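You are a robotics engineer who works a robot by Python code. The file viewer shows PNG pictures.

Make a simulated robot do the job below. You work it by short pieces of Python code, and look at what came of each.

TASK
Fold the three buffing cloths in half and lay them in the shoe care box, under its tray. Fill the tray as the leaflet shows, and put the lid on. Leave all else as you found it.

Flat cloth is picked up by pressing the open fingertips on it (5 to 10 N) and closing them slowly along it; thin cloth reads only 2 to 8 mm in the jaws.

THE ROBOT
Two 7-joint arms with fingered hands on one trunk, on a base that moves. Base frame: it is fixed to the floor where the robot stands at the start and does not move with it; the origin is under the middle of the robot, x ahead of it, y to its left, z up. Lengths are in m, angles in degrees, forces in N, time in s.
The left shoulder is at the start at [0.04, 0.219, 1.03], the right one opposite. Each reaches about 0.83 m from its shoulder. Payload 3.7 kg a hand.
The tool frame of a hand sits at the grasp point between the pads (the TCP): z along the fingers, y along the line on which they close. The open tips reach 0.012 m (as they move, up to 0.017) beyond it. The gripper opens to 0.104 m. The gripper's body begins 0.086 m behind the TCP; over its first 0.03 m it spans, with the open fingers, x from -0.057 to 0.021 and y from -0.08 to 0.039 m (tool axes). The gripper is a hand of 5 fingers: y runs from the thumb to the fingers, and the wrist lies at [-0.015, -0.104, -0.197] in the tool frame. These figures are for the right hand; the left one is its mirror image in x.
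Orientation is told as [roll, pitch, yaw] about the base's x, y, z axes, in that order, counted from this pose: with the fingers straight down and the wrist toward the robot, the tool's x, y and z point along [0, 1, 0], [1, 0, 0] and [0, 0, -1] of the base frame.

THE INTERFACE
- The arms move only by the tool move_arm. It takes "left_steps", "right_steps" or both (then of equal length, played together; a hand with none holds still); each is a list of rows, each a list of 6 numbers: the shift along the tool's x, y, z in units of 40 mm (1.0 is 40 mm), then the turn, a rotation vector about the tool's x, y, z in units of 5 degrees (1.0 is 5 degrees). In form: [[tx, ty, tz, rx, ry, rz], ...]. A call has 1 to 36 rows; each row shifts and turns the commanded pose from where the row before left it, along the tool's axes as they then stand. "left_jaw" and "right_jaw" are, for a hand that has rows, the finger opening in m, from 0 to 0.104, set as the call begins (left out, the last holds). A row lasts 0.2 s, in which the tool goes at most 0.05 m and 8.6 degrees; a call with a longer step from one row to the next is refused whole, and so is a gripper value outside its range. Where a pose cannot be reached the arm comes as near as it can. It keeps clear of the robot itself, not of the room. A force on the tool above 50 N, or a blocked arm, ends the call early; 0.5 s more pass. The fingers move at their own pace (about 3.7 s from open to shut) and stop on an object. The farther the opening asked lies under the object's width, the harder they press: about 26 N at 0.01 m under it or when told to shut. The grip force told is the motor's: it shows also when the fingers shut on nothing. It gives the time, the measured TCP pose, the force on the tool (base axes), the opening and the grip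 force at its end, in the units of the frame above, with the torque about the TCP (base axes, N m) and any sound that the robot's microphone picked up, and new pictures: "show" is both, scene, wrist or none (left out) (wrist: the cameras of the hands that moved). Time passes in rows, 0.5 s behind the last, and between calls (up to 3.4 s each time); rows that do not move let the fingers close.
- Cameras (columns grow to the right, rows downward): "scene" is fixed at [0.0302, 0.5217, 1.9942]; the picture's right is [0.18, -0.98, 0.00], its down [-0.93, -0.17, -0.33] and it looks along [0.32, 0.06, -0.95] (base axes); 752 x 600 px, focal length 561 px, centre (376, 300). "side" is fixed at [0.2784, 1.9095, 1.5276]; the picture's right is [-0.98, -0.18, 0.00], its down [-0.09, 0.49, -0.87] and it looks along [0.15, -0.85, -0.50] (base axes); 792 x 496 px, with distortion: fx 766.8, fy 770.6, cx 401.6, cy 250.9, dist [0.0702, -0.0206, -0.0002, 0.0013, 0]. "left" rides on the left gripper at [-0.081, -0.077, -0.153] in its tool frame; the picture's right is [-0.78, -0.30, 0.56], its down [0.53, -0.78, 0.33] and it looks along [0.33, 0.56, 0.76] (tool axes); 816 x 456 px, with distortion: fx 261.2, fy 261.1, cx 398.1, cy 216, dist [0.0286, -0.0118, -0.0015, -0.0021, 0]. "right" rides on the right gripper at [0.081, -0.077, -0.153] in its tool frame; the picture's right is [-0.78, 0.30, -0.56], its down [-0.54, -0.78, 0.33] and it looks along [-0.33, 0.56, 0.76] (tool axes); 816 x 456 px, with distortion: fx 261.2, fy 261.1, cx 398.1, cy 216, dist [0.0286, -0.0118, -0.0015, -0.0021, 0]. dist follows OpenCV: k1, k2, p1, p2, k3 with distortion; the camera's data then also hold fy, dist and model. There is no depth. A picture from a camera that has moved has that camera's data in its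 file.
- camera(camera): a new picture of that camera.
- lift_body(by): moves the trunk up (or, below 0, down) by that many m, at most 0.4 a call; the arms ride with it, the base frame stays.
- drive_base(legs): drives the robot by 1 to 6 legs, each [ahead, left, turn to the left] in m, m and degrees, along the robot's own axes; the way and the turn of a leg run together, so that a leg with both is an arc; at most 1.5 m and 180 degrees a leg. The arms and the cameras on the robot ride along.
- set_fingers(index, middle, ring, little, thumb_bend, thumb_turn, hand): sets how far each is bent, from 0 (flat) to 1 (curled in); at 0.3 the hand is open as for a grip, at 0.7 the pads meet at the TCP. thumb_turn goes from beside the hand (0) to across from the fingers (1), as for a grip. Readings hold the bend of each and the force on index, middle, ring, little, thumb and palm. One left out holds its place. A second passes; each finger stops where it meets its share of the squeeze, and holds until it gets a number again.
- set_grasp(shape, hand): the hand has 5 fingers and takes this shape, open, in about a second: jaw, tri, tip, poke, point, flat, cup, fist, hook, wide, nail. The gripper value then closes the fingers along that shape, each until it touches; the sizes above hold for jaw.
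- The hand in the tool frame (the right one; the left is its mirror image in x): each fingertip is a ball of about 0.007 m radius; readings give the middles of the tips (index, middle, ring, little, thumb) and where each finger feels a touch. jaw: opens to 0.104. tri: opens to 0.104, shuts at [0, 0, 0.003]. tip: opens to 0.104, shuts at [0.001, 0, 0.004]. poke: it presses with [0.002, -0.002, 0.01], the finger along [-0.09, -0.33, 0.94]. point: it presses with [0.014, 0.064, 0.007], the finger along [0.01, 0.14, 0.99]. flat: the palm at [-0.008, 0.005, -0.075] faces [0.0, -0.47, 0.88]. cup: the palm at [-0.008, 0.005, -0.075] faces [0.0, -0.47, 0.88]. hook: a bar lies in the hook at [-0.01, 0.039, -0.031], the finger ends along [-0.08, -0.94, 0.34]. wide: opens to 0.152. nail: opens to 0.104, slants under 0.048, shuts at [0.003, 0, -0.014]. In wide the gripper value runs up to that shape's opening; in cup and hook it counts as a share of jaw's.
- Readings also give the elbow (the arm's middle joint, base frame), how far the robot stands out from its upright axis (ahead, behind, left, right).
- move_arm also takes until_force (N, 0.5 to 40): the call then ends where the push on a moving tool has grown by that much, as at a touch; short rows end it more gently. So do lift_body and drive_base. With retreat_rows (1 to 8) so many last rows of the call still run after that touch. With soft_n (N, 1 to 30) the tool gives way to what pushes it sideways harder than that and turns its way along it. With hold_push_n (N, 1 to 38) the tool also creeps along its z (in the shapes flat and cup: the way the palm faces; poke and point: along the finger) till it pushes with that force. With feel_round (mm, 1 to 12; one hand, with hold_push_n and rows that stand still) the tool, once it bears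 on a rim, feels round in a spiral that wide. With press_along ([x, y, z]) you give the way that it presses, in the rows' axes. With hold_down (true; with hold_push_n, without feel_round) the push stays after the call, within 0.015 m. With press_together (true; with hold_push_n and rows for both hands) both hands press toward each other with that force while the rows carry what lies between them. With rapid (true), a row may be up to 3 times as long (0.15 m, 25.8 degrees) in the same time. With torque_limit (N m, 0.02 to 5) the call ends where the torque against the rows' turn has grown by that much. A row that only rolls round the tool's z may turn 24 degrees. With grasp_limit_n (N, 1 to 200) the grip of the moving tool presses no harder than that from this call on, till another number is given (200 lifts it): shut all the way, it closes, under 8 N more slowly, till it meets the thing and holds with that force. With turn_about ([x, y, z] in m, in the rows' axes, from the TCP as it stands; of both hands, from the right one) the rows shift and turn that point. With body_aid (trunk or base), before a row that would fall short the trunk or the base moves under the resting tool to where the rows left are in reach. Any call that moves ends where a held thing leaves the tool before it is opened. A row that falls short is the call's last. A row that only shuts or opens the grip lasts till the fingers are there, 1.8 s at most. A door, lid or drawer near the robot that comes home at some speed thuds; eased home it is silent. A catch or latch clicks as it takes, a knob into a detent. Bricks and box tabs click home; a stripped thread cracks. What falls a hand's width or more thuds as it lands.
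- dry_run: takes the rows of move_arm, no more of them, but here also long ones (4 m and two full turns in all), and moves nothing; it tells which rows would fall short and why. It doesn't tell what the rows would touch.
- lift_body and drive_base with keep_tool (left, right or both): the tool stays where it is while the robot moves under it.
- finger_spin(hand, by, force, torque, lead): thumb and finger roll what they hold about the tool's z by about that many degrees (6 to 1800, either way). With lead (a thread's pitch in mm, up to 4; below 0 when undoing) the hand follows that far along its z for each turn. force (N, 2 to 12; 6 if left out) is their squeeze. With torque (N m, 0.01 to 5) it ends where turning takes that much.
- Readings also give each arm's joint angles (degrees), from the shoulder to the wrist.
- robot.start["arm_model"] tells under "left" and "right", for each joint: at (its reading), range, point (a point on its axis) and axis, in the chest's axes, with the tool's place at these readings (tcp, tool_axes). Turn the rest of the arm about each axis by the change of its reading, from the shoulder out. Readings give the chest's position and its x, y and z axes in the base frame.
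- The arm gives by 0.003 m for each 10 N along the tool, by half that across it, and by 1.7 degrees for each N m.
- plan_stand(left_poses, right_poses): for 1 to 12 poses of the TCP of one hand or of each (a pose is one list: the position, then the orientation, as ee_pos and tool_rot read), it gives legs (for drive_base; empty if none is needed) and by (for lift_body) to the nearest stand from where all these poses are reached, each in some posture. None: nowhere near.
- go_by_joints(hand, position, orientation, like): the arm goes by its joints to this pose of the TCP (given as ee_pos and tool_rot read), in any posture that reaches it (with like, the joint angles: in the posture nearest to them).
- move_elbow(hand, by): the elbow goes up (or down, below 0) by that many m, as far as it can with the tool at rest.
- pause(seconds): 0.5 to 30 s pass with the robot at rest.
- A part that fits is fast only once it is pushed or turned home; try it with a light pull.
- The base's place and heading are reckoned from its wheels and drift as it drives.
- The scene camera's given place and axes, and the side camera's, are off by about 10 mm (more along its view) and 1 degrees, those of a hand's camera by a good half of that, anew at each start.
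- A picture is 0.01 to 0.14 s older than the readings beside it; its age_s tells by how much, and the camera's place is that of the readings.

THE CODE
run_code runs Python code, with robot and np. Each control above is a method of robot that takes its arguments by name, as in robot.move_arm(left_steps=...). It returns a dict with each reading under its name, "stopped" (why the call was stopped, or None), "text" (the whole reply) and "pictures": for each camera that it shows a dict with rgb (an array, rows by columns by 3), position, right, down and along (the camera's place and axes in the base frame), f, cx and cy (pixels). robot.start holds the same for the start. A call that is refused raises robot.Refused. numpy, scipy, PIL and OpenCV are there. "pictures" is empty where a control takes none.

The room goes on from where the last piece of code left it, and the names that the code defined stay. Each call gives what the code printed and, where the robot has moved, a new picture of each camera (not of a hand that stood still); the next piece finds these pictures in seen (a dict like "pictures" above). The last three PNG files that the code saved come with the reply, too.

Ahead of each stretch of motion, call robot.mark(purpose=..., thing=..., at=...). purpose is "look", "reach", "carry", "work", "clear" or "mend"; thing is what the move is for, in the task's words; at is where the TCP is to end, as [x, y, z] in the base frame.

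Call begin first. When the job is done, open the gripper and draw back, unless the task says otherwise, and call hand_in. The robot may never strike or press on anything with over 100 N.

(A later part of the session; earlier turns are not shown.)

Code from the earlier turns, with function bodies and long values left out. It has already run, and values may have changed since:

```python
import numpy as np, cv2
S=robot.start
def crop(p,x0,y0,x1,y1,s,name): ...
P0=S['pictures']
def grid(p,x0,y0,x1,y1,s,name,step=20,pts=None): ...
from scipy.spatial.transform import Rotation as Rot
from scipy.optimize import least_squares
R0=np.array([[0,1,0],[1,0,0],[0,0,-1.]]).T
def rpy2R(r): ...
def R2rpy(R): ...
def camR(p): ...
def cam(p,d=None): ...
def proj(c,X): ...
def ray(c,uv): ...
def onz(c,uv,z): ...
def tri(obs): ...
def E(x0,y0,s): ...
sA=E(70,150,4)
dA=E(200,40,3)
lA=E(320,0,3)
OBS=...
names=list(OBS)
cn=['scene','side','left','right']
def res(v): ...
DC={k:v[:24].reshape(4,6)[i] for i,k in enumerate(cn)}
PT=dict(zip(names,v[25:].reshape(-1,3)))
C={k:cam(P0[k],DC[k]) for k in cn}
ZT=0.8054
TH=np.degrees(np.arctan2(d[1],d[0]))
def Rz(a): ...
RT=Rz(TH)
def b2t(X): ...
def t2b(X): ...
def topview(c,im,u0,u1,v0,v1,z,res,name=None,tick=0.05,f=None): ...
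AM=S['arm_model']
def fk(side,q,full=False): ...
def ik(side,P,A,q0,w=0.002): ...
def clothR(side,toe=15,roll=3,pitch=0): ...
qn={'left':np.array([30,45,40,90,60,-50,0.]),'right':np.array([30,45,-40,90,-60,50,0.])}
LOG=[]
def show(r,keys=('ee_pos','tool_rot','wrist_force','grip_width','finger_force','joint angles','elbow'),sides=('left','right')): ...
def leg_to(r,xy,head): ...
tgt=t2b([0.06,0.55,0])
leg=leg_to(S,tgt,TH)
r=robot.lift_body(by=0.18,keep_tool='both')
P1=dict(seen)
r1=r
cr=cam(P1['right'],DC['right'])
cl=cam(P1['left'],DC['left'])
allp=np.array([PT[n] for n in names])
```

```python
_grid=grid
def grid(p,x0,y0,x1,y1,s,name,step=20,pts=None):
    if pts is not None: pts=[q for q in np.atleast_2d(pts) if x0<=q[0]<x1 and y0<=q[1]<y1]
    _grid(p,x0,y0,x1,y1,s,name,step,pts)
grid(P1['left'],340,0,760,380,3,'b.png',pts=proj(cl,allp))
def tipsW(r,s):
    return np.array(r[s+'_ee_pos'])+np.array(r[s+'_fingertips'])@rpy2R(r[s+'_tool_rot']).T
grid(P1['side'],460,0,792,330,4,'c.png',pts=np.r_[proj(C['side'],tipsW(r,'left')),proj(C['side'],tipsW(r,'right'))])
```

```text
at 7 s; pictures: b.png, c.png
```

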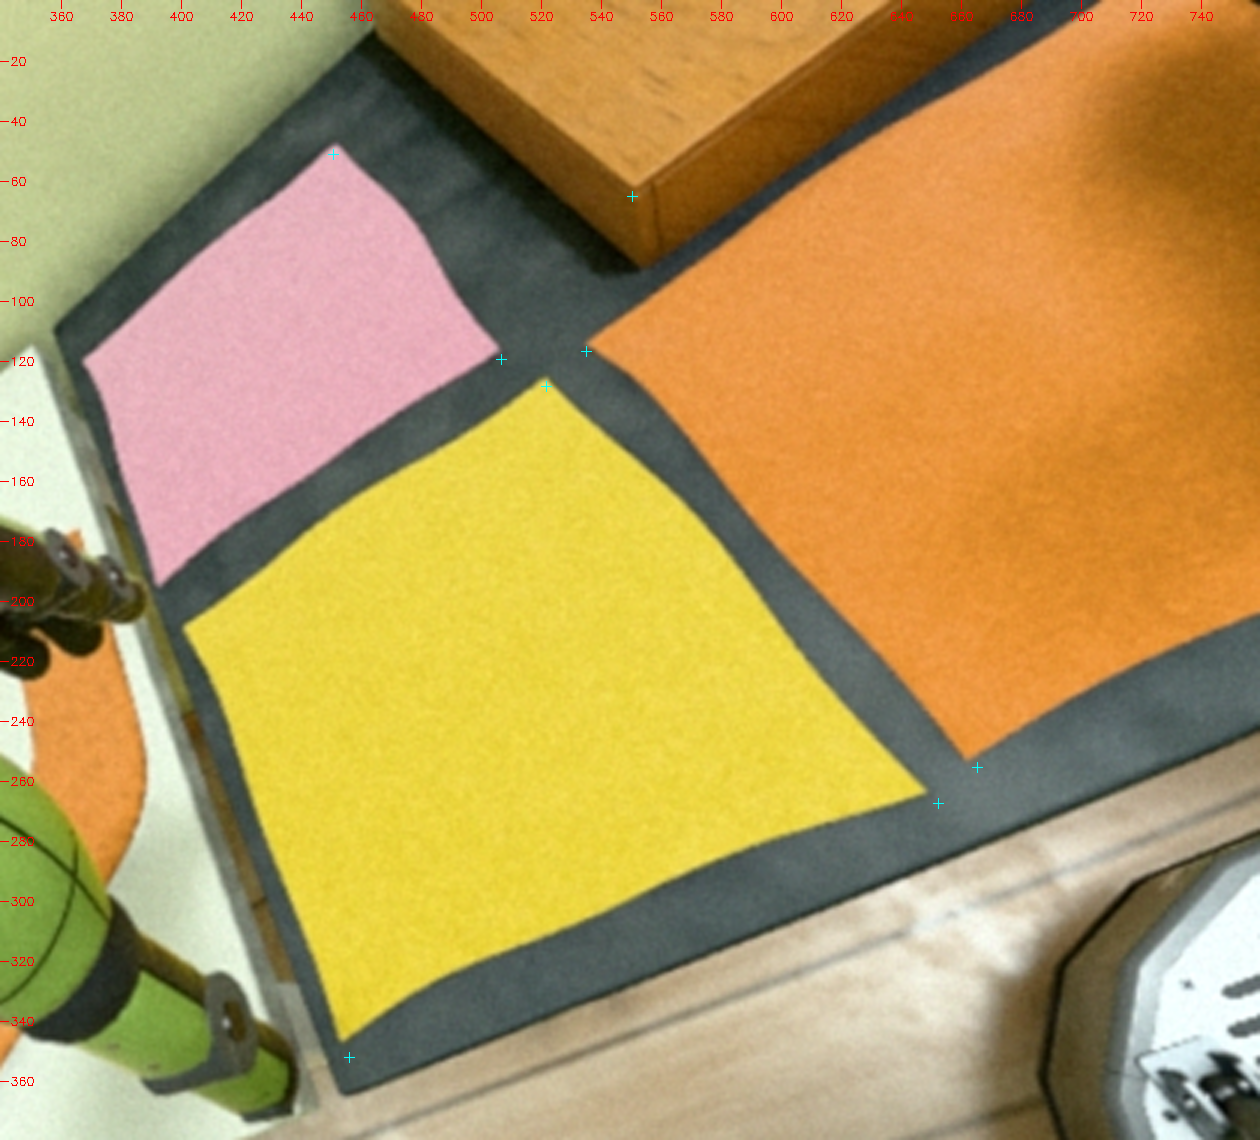

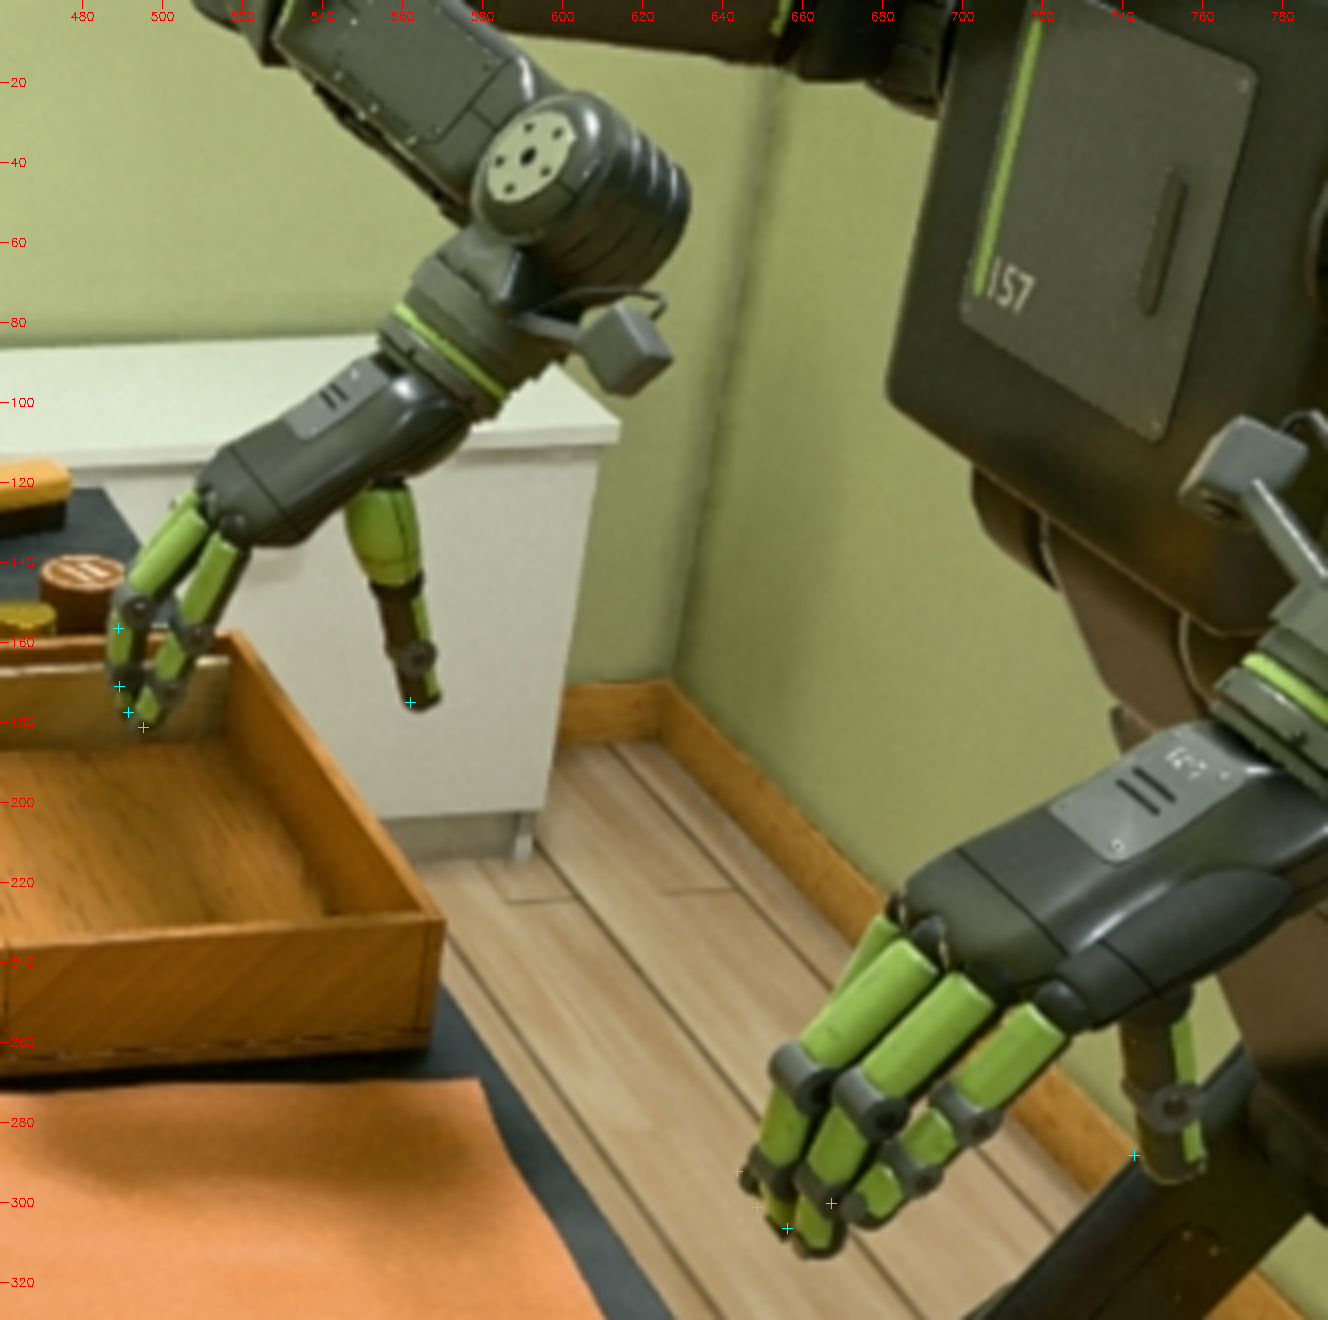

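```python
# world = table axes (u ahead, v left, z up)
FR={}   # hand frames: id -> dict(pic, side, stand, pos, R)
OB=[]   # (frame id or fixed cam, point name, uv, sigma)
TIP=[]  # (camera id, hand frame id, tool point, uv, sigma)
STAND={0:dict(c=np.zeros(2),d=np.zeros(3))}
WP={n:b2t(PT[n]) for n in names}
PRI=[]  # functions of (points dict, zt) -> residual list
def addframe(fid,pic,r,side,stand):
    FR[fid]=dict(pic=pic,side=side,stand=stand,pos=np.array(r[side+'_ee_pos']),R=rpy2R(r[side+'_tool_rot']),e=np.zeros(6))
def standT(k,d=None):
    s=STAND[k]; d=s['d'] if d is None else d
    Q=Rz(np.degrees(d[2])); c=np.r_[s['c'],0]
    return Q@RT.T, c-Q@c+np.r_[d[:2],0]
def fixedcam(k,d=None):
    c=cam(P0[k],DC[k] if d is None else d); c['R']=RT.T@c['R']; c['t']=RT.T@c['t']; return c
def handpose(f,sd=None,e=None):
    Q,t=standT(f['stand'],sd); e=f['e'] if e is None else e
    return Q@f['pos']+t+e[:3], Rot.from_rotvec(e[3:]).as_matrix()@Q@f['R']
def handcam(f,dc=None,sd=None,e=None):
    c=cam(f['pic'],DC[f['side']] if dc is None else dc)
    P,R=handpose(f,sd,e); M=R@f['R'].T
    c['R']=M@c['R']; c['t']=P+M@(c['t']-f['pos']); return c
def getcam(i): return fixedcam(i) if i in('scene','side') else handcam(FR[i])
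addframe('L0',P0['left'],S,'left',0); addframe('R0',P0['right'],S,'right',0)
for n in names:
    for k,uv in OBS[n].items(): OB.append(({'left':'L0','right':'R0'}.get(k,k),n,uv,0.6))
STAND[1]=dict(c=b2t(np.r_[r['robot x, y, heading'][:2],0])[:2],d=np.zeros(3))
addframe('L1',P1['left'],r1,'left',1); addframe('R1',P1['right'],r1,'right',1)
def add(fid,e,sig=0.7,**kw):
    for n,xy in kw.items(): OB.append((fid,n,e(*xy),sig))
add('R1',E(140,0,2.5),pink_nr=(108,155),yel_fr=(72,200),or_fl=(133,233),or_fr=(549,526),or_nr=(278,997),lid_nl=(254,200),lid_nr=(608,469),lid_fr=(741,198),lidh=(589,165),d1=(713,356),box_fl=(607,542),box_nl=(405,1012),lf_tl=(1042,89),lf_tr=(1337,478))
add('L1',E(340,0,3),pink_fr=(335,142),pink_nr=(502,349),yel_fr=(545,375),or_fl=(585,343),yel_nr=(929,792),or_nl=(967,760),yel_nl=(341,1044),lid_nl=(638,186),pink_fl=(82,360),pink_nl=(158,587),yel_fl=(182,627),tab_nl=(343,1094),tab_fl=(54,327))
add('scene',sA,0.6,pink_fl=(80,299),pink_nl=(48,696),yel_fl=(58,764),tab_fl=(57,198),tab_nl=(22,1268))
e=E(460,0,4)
TIP+=[('side','R1',r1['right_fingertips'][4],e(420,692),1.5),('side','R1',r1['right_fingertips'][0],e(148,714),1.5),('side','L1',r1['left_fingertips'][4],e(1168,1157),2),('side','L1',r1['left_fingertips'][2],e(817,1236),2)]
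TIP+=[('side','L0',S['left_fingertips'][4],dA(964,177),1.5)]
e=E(140,0,2.5); TIP+=[('R1','R1',r1['right_fingertips'][4],e(544,928),2),('R1','R1',r1['right_fingertips'][0],e(672,499),2),('R1','R1',r1['right_fingertips'][1],e(708,529),2),('R1','R1',r1['right_fingertips'][2],e(754,549),2)]
e=lA; TIP+=[('L0','L0',S['left_fingertips'][4],e(326,1092),2),('L0','L0',S['left_fingertips'][0],e(183,598),2),('L0','L0',S['left_fingertips'][1],e(140,633),2),('L0','L0',S['left_fingertips'][2],e(88,657),2)]
def flatpri(X,zt):
    return [(X[n][2]-zt-0.002)/0.001 for n in X if n[:3] in('pin','yel','or_')]+[(X[n][2]-zt)/0.001 for n in X if n[:3]=='tab']
PRI=[flatpri]
from scipy.sparse import lil_matrix
def BA(verbose=True):
    global ZT
    pn=sorted({o[1] for o in OB})
    for n in pn:
        if n not in WP: WP[n]=tri([(getcam(o[0]),o[2]) for o in OB if o[1]==n])
    sk=[k for k in STAND if k]; fk_=list(FR)
    v0=np.r_[np.concatenate([DC[k] for k in cn]),ZT,np.concatenate([STAND[k]['d'] for k in sk]),np.concatenate([FR[k]['e'] for k in fk_]),np.concatenate([WP[n] for n in pn])]
    a=25; b=a+3*len(sk); c_=b+6*len(fk_)
    by={}
    for o in OB: by.setdefault(o[0],[]).append(o)
    by={k:(np.array([pn.index(o[1]) for o in L]),np.array([o[2] for o in L]),np.array([o[3] for o in L])) for k,L in by.items()}
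    def unpack(v):
        return dict(zip(cn,v[:24].reshape(4,6))),v[24],{0:np.zeros(3),**dict(zip(sk,v[a:b].reshape(-1,3)))},dict(zip(fk_,v[b:c_].reshape(-1,6))),v[c_:].reshape(-1,3)
    def rs(v):
        dc,zt,sd,fe,X=unpack(v); cs={k:fixedcam(k,dc[k]) for k in('scene','side')}
        for k,f in FR.items(): cs[k]=handcam(f,dc[f['side']],sd[f['stand']],fe[k])
        r=[((proj(cs[k],X[i])-uv)/s[:,None]).ravel() for k,(i,uv,s) in by.items()]
        for ck,h,p,uv,s in TIP:
            P,R=handpose(FR[h],sd[FR[h]['stand']],fe[h]); r.append((proj(cs[ck],P+R@np.array(p))[0]-uv)/s)
        for i,k in enumerate(cn):
            s=1 if i<2 else 0.55; r+=[dc[k][:3]/(np.array([.007,.007,.012])*s),dc[k][3:]/(0.011*s)]
        for k in sk: r.append(sd[k]/[.03,.03,.03])
        for k in fk_: r.append(fe[k]/[.002,.002,.002,.005,.005,.005])
        Xd=dict(zip(pn,X))
        for p in PRI: r.append(np.array(p(Xd,zt),float))
        return np.concatenate(r)
    s=least_squares(rs,v0,loss='soft_l1',f_scale=2,x_scale=0.005,max_nfev=15)
    dc,ZT,sd,fe,X=unpack(s.x); DC.update(dc); WP.update(zip(pn,X))
    for k in sk: STAND[k]['d']=sd[k]
    for k in fk_: FR[k]['e']=fe[k]
    if verbose:
        print('cost',s.cost,'n',len(s.fun),'zt',ZT); print(DC); print({k:STAND[k]['d'] for k in sk})
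        for k in fk_: print(k,FR[k]['e'])
        for o in OB:
            d=proj(getcam(o[0]),WP[o[1]])[0]-o[2]
            if np.linalg.norm(d)>1.6: print(' res',o[0],o[1],np.round(d,1))
        for ck,h,p,uv,s_ in TIP:
            P,R=handpose(FR[h]); print(' tip',ck,h,np.round(proj(getcam(ck),P+R@np.array(p))[0]-uv,1))
import time; t0=time.time(); BA(); print(time.time()-t0)
for n in WP: print(n,WP[n])
```

```text
cost 77.20508104786163 n 351 zt 0.8047256182094779
{'scene': array([-0.0034, -0.0014, -0.0169,  0.0171, -0.0115, -0.0053]), 'side': array([ 0.0066,  0.0008,  0.0131, -0.0013,  0.0015, -0.0136]), 'left': array([ 0.0007, -0.0002,  0.0059, -0.0023,  0.0072,  0.0017]), 'right': array([ 0.0028, -0.0014,  0.0091,  0.0002,  0.0061,  0.0056])}
{1: array([-0.0027, -0.0037,  0.0105])}
L0 [-0.0021  0.0021  0.0008 -0.0005  0.0013 -0.0013]
R0 [-0.0005  0.0016  0.0017 -0.0011 -0.0004 -0.0032]
L1 [-0.0006 -0.0002 -0.0012 -0.0008  0.0018  0.0006]
R1 [ 0.0006 -0.      0.0029  0.0018 -0.003   0.0012]
 res scene box_nr [-0.6  2. ]
 res scene box_nl [0.  2.6]
 tip side R1 [-0.   0.3]
 tip side R1 [1.4 1.3]
 tip side L1 [-0.1 -0.8]
 tip side L1 [ 1.6 -1.7]
 tip side L0 [0.  0.6]
 tip R1 R1 [ 2.5 -7. ]
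 tip R1 R1 [-1.7  2.7]
 tip R1 R1 [-0.2  1.2]
 tip R1 R1 [-0.3  2.7]
 tip L0 L0 [-1.7 -6.2]
 tip L0 L0 [1.7 1.2]
 tip L0 L0 [ 0.4 -0.1]
 tip L0 L0 [-0.   1.3]
2.924605369567871
pink_fr [0.9161 0.8425 0.8063]
pink_nr [0.6645 0.8532 0.8072]
yel_fr [0.6315 0.8459 0.8065]
yel_nr [0.3794 0.8485 0.8066]
yel_nl [0.3793 1.0972 0.806 ]
or_fl [0.6352 0.8214 0.8063]
or_fr [0.6267 0.5719 0.8064]
or_nr [0.3755 0.582  0.8064]
or_nl [0.3844 0.8323 0.8064]
lid_fl [0.9818 0.773  0.8602]
lid_fr [0.9784 0.5627 0.8602]
lid_nr [0.6484 0.5681 0.8604]
lid_nl [0.6529 0.778  0.8598]
lidh [0.8148 0.6708 0.8905]
d1 [0.8044 0.528  0.8513]
d2 [ 0.5484 -0.0842  0.8516]
box_fl [0.5954 0.5569 0.875 ]
box_fr [0.5982 0.2276 0.8745]
box_nr [0.3905 0.2283 0.874 ]
box_nl [0.3897 0.5559 0.8754]
white [0.6805 0.4179 0.8363]
red [0.6556 0.2141 0.8383]
balm [0.4864 0.1356 0.851 ]
brown [0.4286 0.0482 0.8374]
black [0.4044 0.1544 0.833 ]
b1 [0.5554 0.1151 0.8437]
b2 [ 0.4525 -0.0976  0.8436]
tray_nl [0.6359 0.0409 0.8248]
tray_nr [ 0.6338 -0.1467  0.8275]
tray_fr [ 0.9427 -0.1502  0.8264]
trd1 [ 0.6888 -0.0494  0.8261]
trd2 [ 0.887  -0.0506  0.8277]
tab_nr [ 0.3616 -0.1751  0.8043]
tab_fr [ 1.     -0.1748  0.804 ]
lf_br [0.7656 0.0653 0.8097]
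lf_tl [0.8877 0.4938 1.0704]
lf_tr [0.9153 0.0754 1.0688]
pink_fl [0.9249 1.0914 0.8064]
pink_nl [0.6721 1.1017 0.8059]
tab_fl [0.9983 1.1078 0.8042]
tab_nl [0.3598 1.1058 0.8044]
yel_fl [0.6274 1.0919 0.8126]
at 7 s; pictures: none, as the robot has not moved
```

```python
TIP=[(a,b,c,d,(6 if a==b and abs(c[1]+0.0586)<0.002 else s)) for a,b,c,d,s in TIP]
OB=[o for o in OB if not(o[0]=='scene' and o[1] in('box_nr','box_nl')) and o[1]!='yel_fl']
BA(False)
ident=lambda X:X
def tv(cid,im,u0,u1,v0,v1,z,res,name=None,tick=0.05): return topview(getcam(cid) if isinstance(cid,str) else cid,im,u0,u1,v0,v1,z,res,name,tick,ident)
T=tv('scene',P0['scene']['rgb'],0.35,0.96,0.55,1.12,ZT+0.002,0.0005)
hsv=cv2.cvtColor(T,cv2.COLOR_RGB2HSV); m=(T[...,0]>165).astype(np.uint8)
n_,lab=cv2.connectedComponents(m,connectivity=4)
MID={}
for nm,(u,vv) in dict(orange=(0.5,0.7),yellow=(0.5,0.97),pink=(0.79,0.97)).items():
    k=lab[int((0.96-u)/0.0005),int((1.12-vv)/0.0005)]; mm=lab==k
    row=np.where(mm[int((0.96-u)/0.0005)])[0]; vl,vr=1.12-row.min()*0.0005,1.12-row.max()*0.0005; vc=(vl+vr)/2
    out=[]
    for v_ in(vc+0.09,vc,vc-0.09):
        col=np.where(mm[:,int((1.12-v_)/0.0005)])[0]; a,b=0.96-col.min()*0.0005,0.96-col.max()*0.0005; out.append((round((a+b)/2,4),round(v_,4),round(a-b,4)))
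    MID[nm]=out; print(nm,vl,vr,out)
CUR=1; last=r1
def w2b(P,R=None):
    Q,t=standT(CUR); p=Q.T@(np.array(P)-t); return p if R is None else (p,Q.T@R)
def pose(side,r=None):
    r=r or last; Q,t=standT(CUR); return Q@np.array(r[side+'_ee_pos'])+t, Q@rpy2R(r[side+'_tool_rot'])
from scipy.spatial.transform import Slerp
def path(start,wps,n=None,step=0.04,astep=7.5,smooth=0.02,ease=True):
    """poses along start->waypoints, corners rounded"""
    Ps=[start[0]]+[np.array(w[0],float) for w in wps]; Rs=[start[1]]
    for w in wps: Rs.append(Rs[-1] if w[1] is None else w[1])
    L=[max(np.linalg.norm(Ps[i+1]-Ps[i])/step,np.degrees(Rot.from_matrix(Rs[i+1]@Rs[i].T).magnitude())/astep,1e-6) for i in range(len(wps))]
    s=np.r_[0,np.cumsum(L)]; sl=Slerp(s,Rot.from_matrix(np.array(Rs))); Ps=np.array(Ps)
    N=n or max(1,int(np.ceil(s[-1]))+(2 if ease and s[-1]>1.5 else 0))
    w=np.ones(N)
    if ease and N>=4: w[0]=0.5; w[-1]=0.35; w[-2]=0.75
    ts=np.cumsum(w)/w.sum()*s[-1]; out=[]
    for t in ts:
        t=min(t,s[-1]); h=min(smooth/step,t,s[-1]-t); tt=np.linspace(t-h,t+h,9)
        out.append((np.array([np.interp(tt,s,Ps[:,k]).mean() for k in range(3)]),sl([t]).as_matrix()[0]))
    return out
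def rows(start,poses):
    P,R=start; o=[]
    for p,r_ in poses:
        o.append((np.r_[R.T@(p-P)/0.04,np.degrees(Rot.from_matrix(R.T@r_).as_rotvec())/5]).round(5).tolist()); P,R=p,r_
    return o
def plan(left=None,right=None,n=None,**kw):
    W={s:w for s,w in(('left',left),('right',right)) if w is not None}
    N=n or max(len(path(pose(s),w,**kw)) for s,w in W.items())
    return {s+'_steps':rows(pose(s),path(pose(s),w,n=N,**kw)) for s,w in W.items()}
def rep(r=None,sides=('left','right'),more=False):
    r=r or last; print('t',r['time_s'],'stopped:',r['stopped'],{k:r[k] for k in r if 'sound' in k})
    Q,_=standT(CUR)
    for s in sides:
        P,R=pose(s,r); print(' ',s,P,np.round(R2rpy(R),1),'F',np.round(Q@r[s+'_wrist_force'],1),'w',r[s+'_grip_width'],'ff',r[s+'_finger forces'],'q',np.round(r[s+'_joint angles']).astype(int))
        if more: print('     tips',r[s+'_fingertips'],'T',r[s+'_wrist_torque'],'grip',r[s+'_finger_force'])
    known=tuple(k+':' for k in r)
    for l in r['text'].split('\n'):
        if not l.startswith(known): print('   |',l)
def mv(**kw):
    global last
    last=robot.move_arm(**kw); LOG.append(last); return last
def mark(p,thing,at): robot.mark(purpose=p,thing=thing,at=w2b(at).round(4).tolist())
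def cl_t(nm,z,du=0): return {s:(np.array([MID[nm][i][0]+du,MID[nm][i][1],z]),clothR(s)) for s,i in(('left',0),('right',2))}
a=cl_t('orange',ZT+0.07); b=cl_t('orange',ZT+0.03)
pl=plan(left=[a['left'],b['left']],right=[a['right'],b['right']]); print(len(pl['left_steps']))
print(robot.dry_run(**pl)['text'])
```

```text
orange 0.8225000000000001 0.5690000000000001 [(np.float64(0.5135), np.float64(0.7858), np.float64(0.246)), (np.float64(0.513), np.float64(0.6958), np.float64(0.253)), (np.float64(0.5042), np.float64(0.6058), np.float64(0.2485))]
yellow 1.0910000000000002 0.8375000000000001 [(np.float64(0.5105), np.float64(1.0543), np.float64(0.247)), (np.float64(0.5137), np.float64(0.9643), np.float64(0.2535)), (np.float64(0.508), np.float64(0.8743), np.float64(0.248))]
pink 1.0910000000000002 0.8375000000000001 [(np.float64(0.803), np.float64(1.0543), np.float64(0.246)), (np.float64(0.8025), np.float64(0.9643), np.float64(0.253)), (np.float64(0.7938), np.float64(0.8743), np.float64(0.2485))]
11
every row is in reach
left fingertips at the last pose, as now bent (base frame): [[0.29, 0.909, 0.832], [0.29, 0.926, 0.831], [0.29, 0.943, 0.834], [0.286, 0.959, 0.852], [0.173, 0.908, 0.831]]
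right fingertips at the last pose, as now bent (base frame): [[0.324, 0.774, 0.833], [0.335, 0.761, 0.831], [0.344, 0.746, 0.834], [0.351, 0.732, 0.852], [0.23, 0.705, 0.832]]
at 7 s; pictures: scene, side
```

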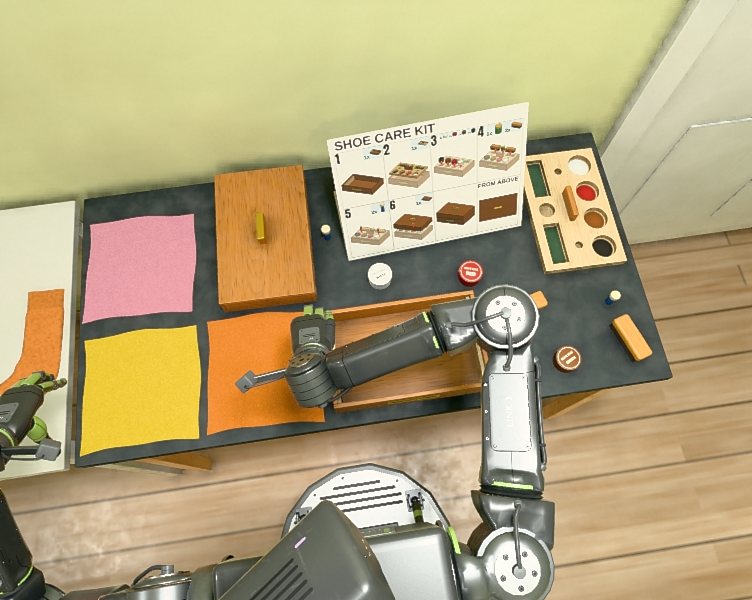

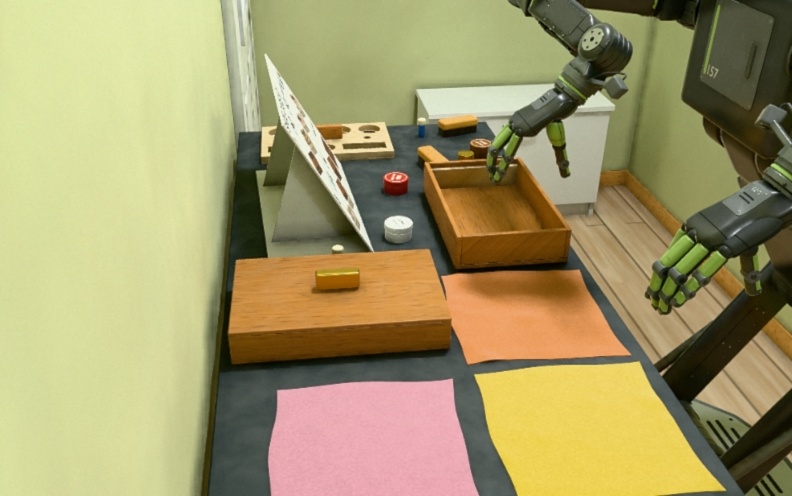

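```python
def clothR(side,toe=15,roll=4,pitch=0):
    sg=1 if side=='right' else -1
    return Rot.from_euler('y',pitch,degrees=True).as_matrix()@Rot.from_euler('x',sg*roll,degrees=True).as_matrix()@Rz(sg*toe)@R0
GP=dict(orange=dict(left=(0.513,0.786),right=(0.505,0.612)),yellow=dict(left=(0.5105,1.052),right=(0.508,0.878)),pink=dict(left=(0.8025,1.052),right=(0.7945,0.878)))
def cl_t(nm,z): return {s:(np.r_[GP[nm][s],z],clothR(s)) for s in('left','right')}
a=cl_t('orange',ZT+0.09); b=cl_t('orange',ZT+0.028)
mark('reach','orange buffing cloth',b['right'][0])
mv(**plan(left=[a['left'],b['left']],right=[a['right'],b['right']]),left_jaw=0.065,right_jaw=0.065); rep(more=True)
```

```text
t 10.4 stopped: None {}
  left [0.5126 0.7854 0.8325] [ -3.6  -1.1 -14.9] F [ 0.  -0.5 -0.1] w 0.0666 ff [0.0, 0.1, 0.0, 0.1, 0.0, 0.0] q [  7  34 -12 113  34 -70  10]
     tips [[-0.0059, 0.04, 0.0041], [0.0111, 0.0401, 0.0039], [0.0267, 0.0396, -0.0002], [0.0432, 0.0411, -0.0126], [-0.0004, -0.0398, 0.0035]] T [0.06, 0.02, 0.03] grip 0.1
  right [0.5047 0.6105 0.8326] [ 3.7 -1.2 15. ] F [ 0.1 -0.1  0.2] w 0.0675 ff [0.1, 0.0, 0.0, 0.0, 0.0, 0.0] q [  78   12 -112  101 -149   64  -82]
     tips [[0.0058, 0.0401, 0.0037], [-0.0108, 0.0398, 0.0038], [-0.0273, 0.0416, 0.0005], [-0.0419, 0.0418, -0.0123], [0.0003, -0.0418, 0.0027]] T [0.0, 0.02, 0.01] grip 0.1
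at 10 s; pictures: scene, right, left, side
```

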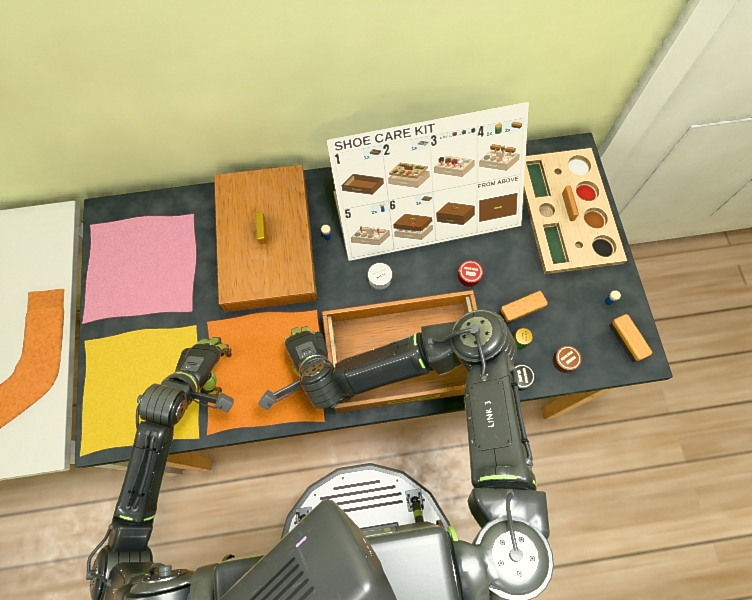

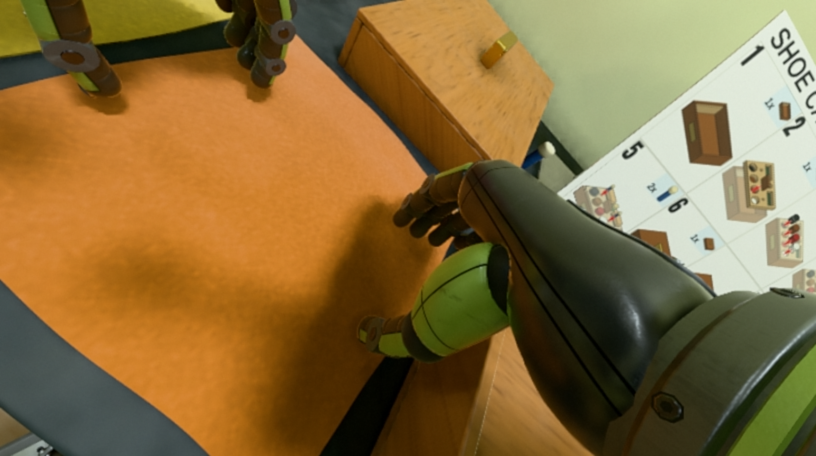

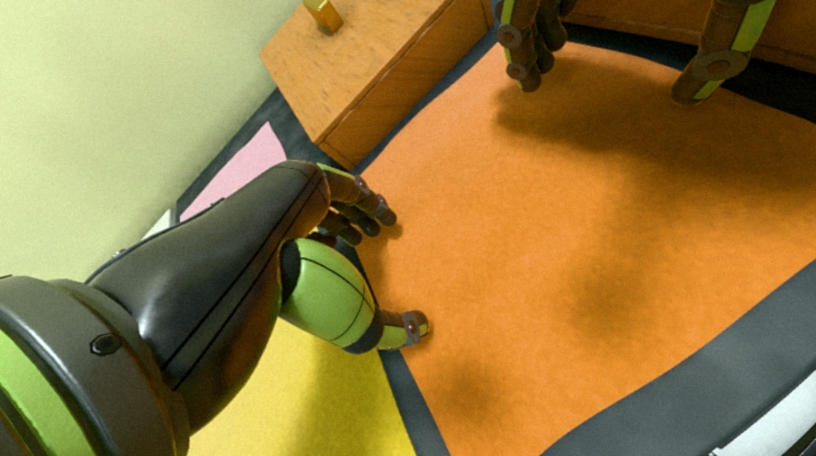

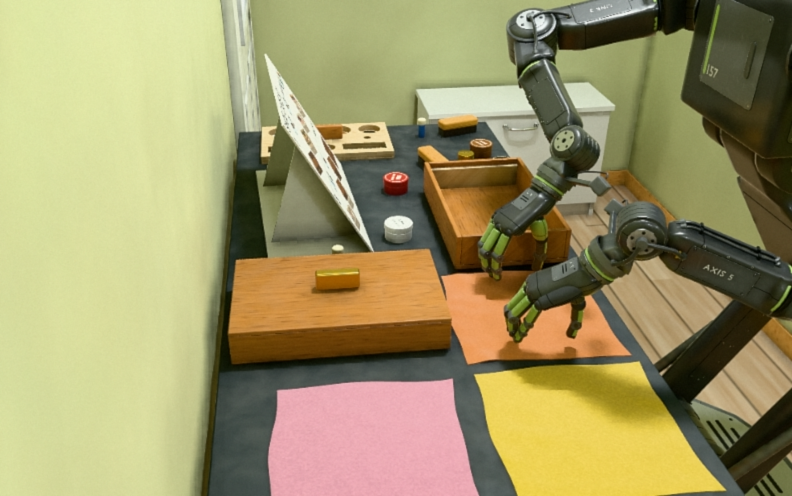

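```python
def snap(tag,sides=('left','right'),pics=None):
    pics=pics or seen
    for s in sides: addframe(s[0].upper()+tag,pics[s],last,s,CUR)
def told_cam(s,pics=None,r=None):
    r=r or last; return handcam(dict(pic=(pics or seen)[s],side=s,stand=CUR,pos=np.array(r[s+'_ee_pos']),R=rpy2R(r[s+'_tool_rot']),e=np.zeros(6)))
def wtips(s,r=None):
    r=r or last; P,R=pose(s,r); return P+np.array(r[s+'_fingertips'])@R.T
P2=dict(seen); r2=last
allp=np.r_[np.array(list(WP.values())),wtips('left'),wtips('right')]
grid(P2['right'],0,0,816,456,1.8,'a.png',step=50,pts=proj(told_cam('right'),allp))
grid(P2['left'],0,0,816,456,1.8,'b.png',step=50,pts=proj(told_cam('left'),allp))
grid(P2['side'],420,130,680,380,4,'c.png',pts=proj(fixedcam('side'),allp))
def both(u,vc,z,pitch=0,h=0.087): return dict(left=(np.array([u,vc+h,z]),clothR('left',pitch=pitch)),right=(np.array([u,vc-h,z]),clothR('right',pitch=pitch)))
def bplan(L,**kw): return plan(left=[x['left'] for x in L],right=[x['right'] for x in L],**kw)
pl=bplan([cl_t('orange',1.02),both(0.56,0.393,1.02),both(0.57,0.393,0.93),both(0.46,0.393,0.83)]); print(len(pl['left_steps'])); print(robot.dry_run(**pl)['text'])
```

```text
21
every row is in reach
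left fingertips at the last pose, as now bent (base frame): [[0.317, 0.601, 0.828], [0.316, 0.618, 0.826], [0.315, 0.634, 0.829], [0.316, 0.651, 0.84], [0.236, 0.603, 0.827]]
right fingertips at the last pose, as now bent (base frame): [[0.362, 0.468, 0.826], [0.371, 0.454, 0.825], [0.381, 0.441, 0.828], [0.39, 0.428, 0.839], [0.297, 0.418, 0.826]]
at 10 s; pictures: scene, side, a.png, b.png, c.png
```

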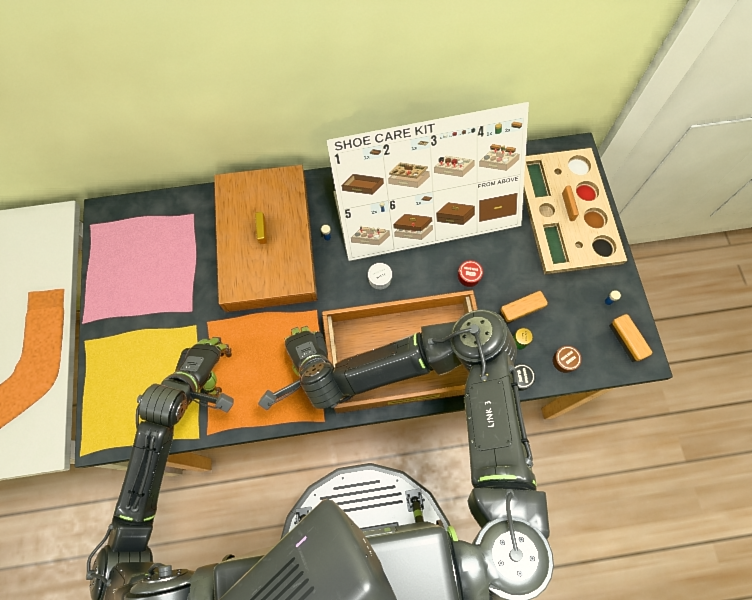

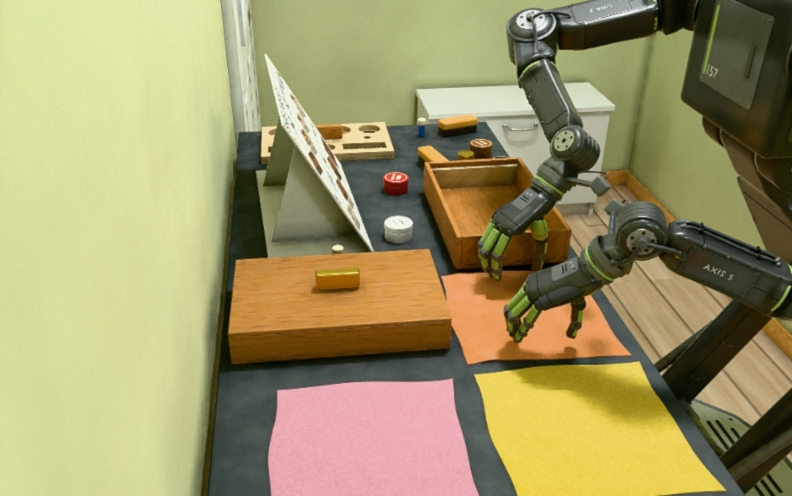

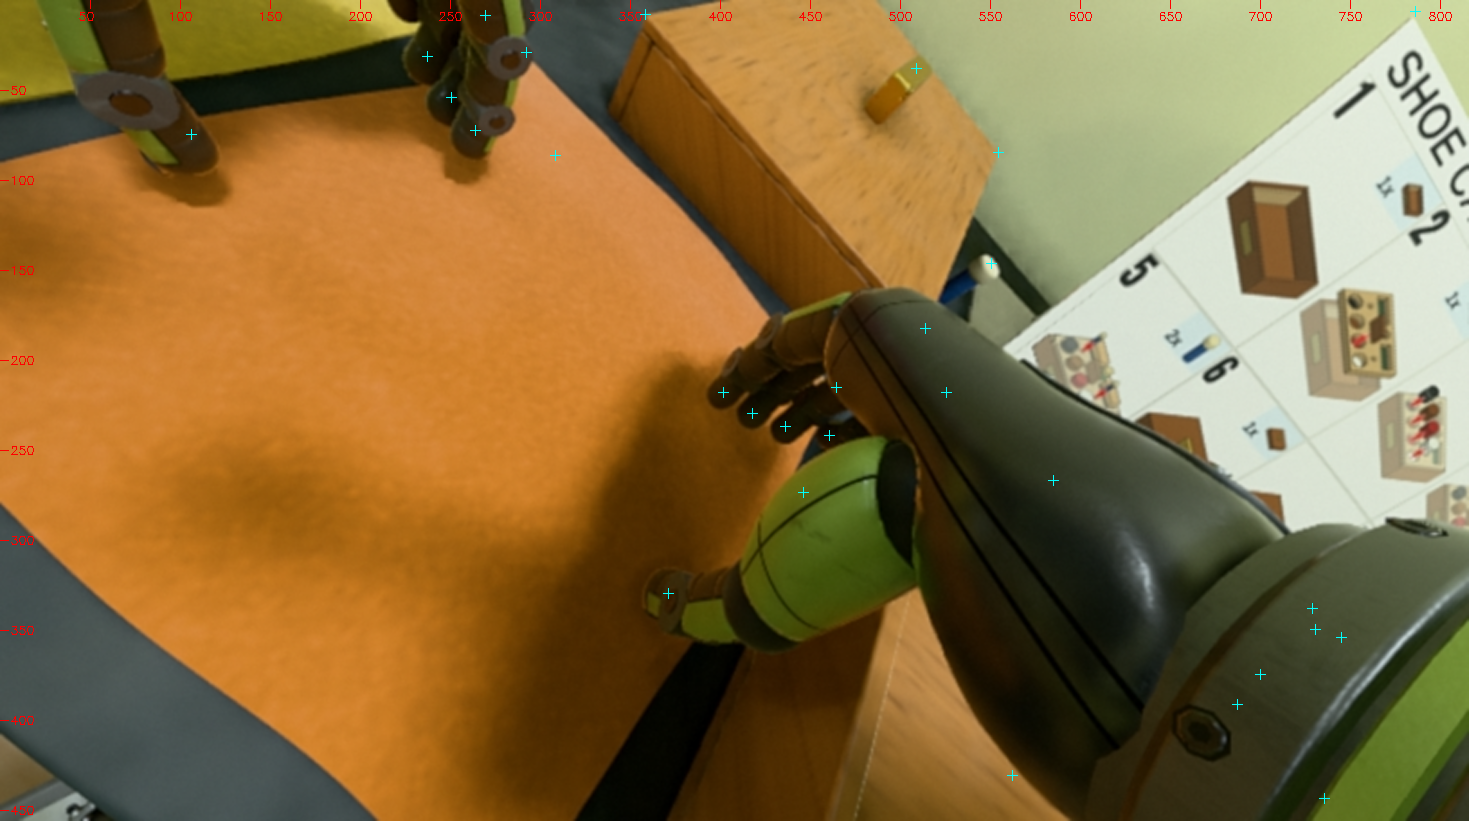

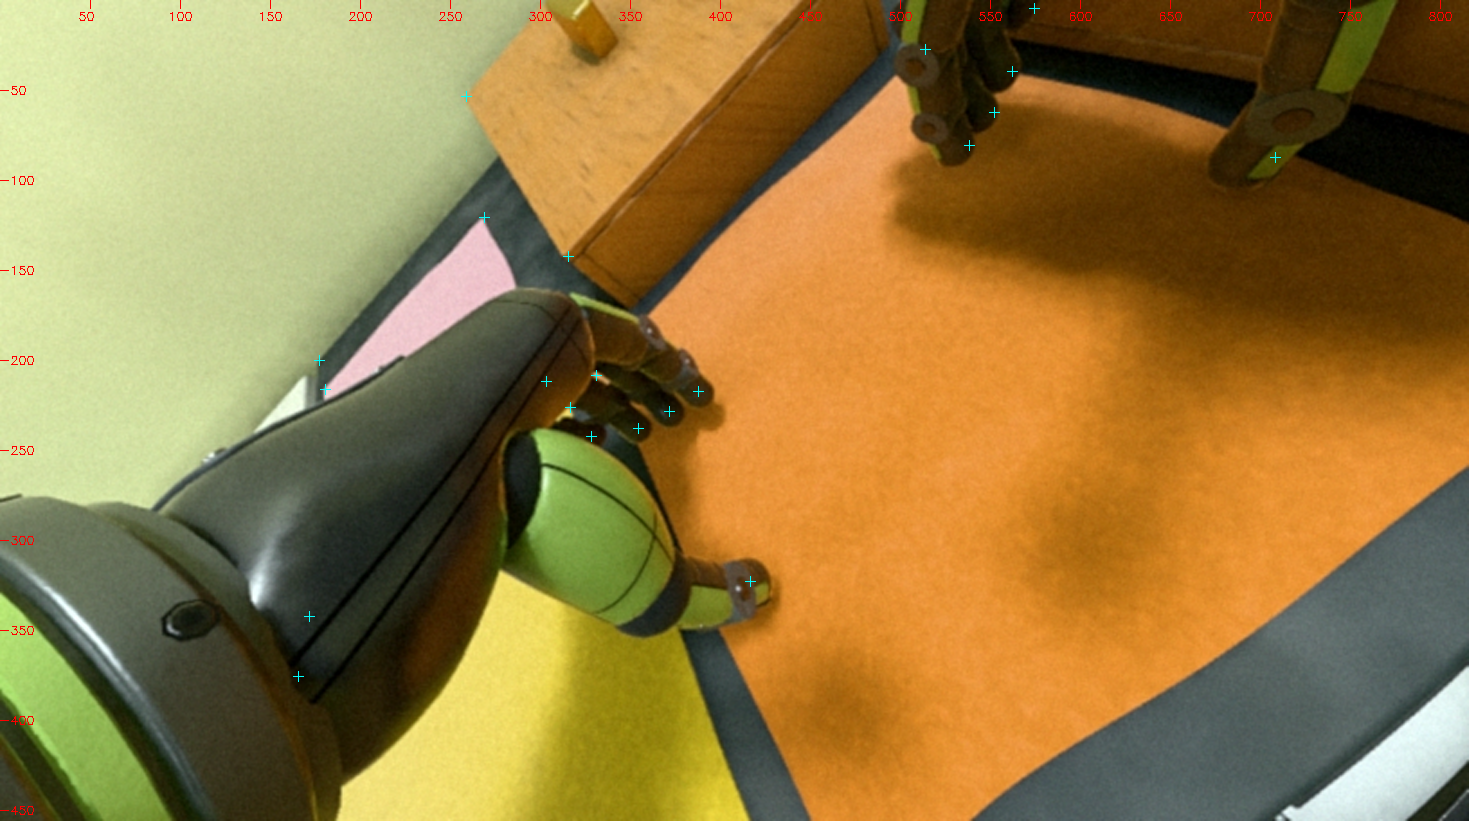

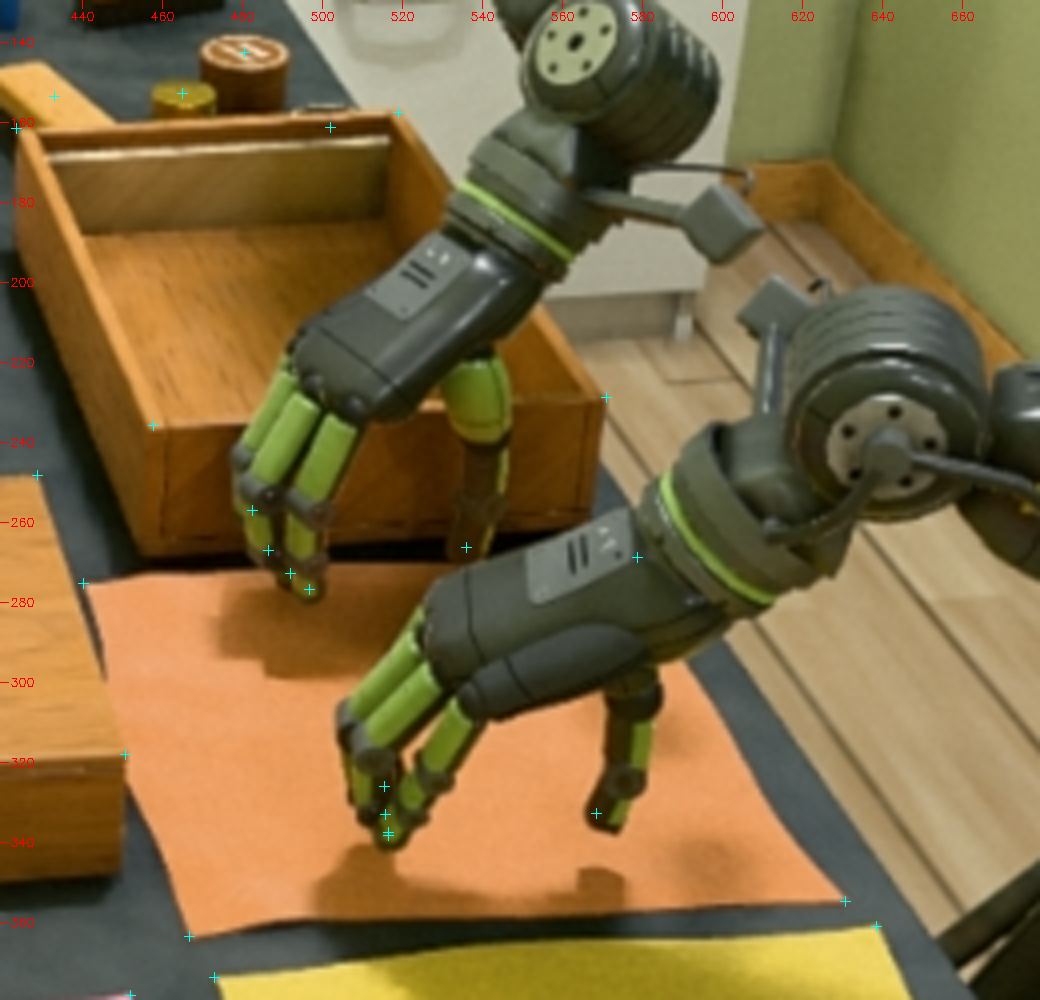

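```python
Z=[0,0,0,0,0,0]
mark('work','orange buffing cloth',cl_t('orange',ZT+0.012)['right'][0])
pl=bplan([cl_t('orange',ZT+0.018)],n=2)
mv(left_steps=pl['left_steps']+[Z]*5,right_steps=pl['right_steps']+[Z]*5,hold_push_n=7); rep(more=True)
mv(left_steps=[Z]*13,right_steps=[Z]*13,left_jaw=0,right_jaw=0,hold_push_n=7); rep(more=True)
```

```text
t 12.3 stopped: None {}
  left [0.5136 0.7851 0.8161] [ -3.7  -1.1 -15.4] F [-0.9  0.4  7.6] w 0.0666 ff [0.0, 0.0, 0.0, 0.1, 0.1, 0.0] q [  6  34 -13 110  34 -68   8]
     tips [[-0.0059, 0.04, 0.0041], [0.011, 0.0388, 0.004], [0.0267, 0.0396, -0.0002], [0.0432, 0.0411, -0.0126], [0.0005, -0.0406, 0.0027]] T [0.03, 0.18, 0.01] grip 0.1
  right [0.5047 0.6132 0.8141] [ 4.  -0.9 15.1] F [ 0.  -0.3  6.2] w 0.0626 ff [0.0, 0.0, 0.0, 0.1, 0.0, 0.0] q [  76   11 -113   98 -150   62  -82]
     tips [[0.0055, 0.0368, 0.0033], [-0.0117, 0.0395, 0.0043], [-0.027, 0.0324, 0.0002], [-0.042, 0.0352, -0.0126], [-0.0001, -0.0402, 0.0033]] T [-0.06, 0.08, 0.03] grip 0.7
t 13.8 stopped: stopped in row 1 (right hand): the held thing left the tool; the commanded pose is now the measured one {}
  left [0.5137 0.785  0.8166] [ -3.7  -1.2 -15.4] F [ 1.3 -0.3  1.8] w 0.0472 ff [0.0, 0.0, 0.0, 0.0, 0.0, 0.0] q [  6  34 -13 111  34 -68   8]
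     tips [[-0.0054, 0.0208, 0.0041], [0.0107, 0.0293, 0.0035], [0.0277, 0.0206, -0.0004], [0.0421, 0.026, -0.0122], [0.0004, -0.0398, 0.0026]] T [-0.02, 0.01, -0.04] grip 0.0
  right [0.5071 0.614  0.8137] [ 3.8 -1.4 15.2] F [ 0.8 -0.5  5.5] w 0.0067 ff [0.1, 0.0, 0.0, 0.1, 0.0, 0.0] q [  76   11 -113   98 -151   62  -81]
     tips [[0.0057, 0.0123, 0.0046], [-0.0103, 0.012, 0.0034], [-0.0271, 0.022, -0.0003], [-0.0431, 0.0125, -0.0122], [0.0009, -0.0057, 0.0024]] T [0.01, 0.02, 0.01] grip 0.1
at 14 s; pictures: scene, right, left, side
```

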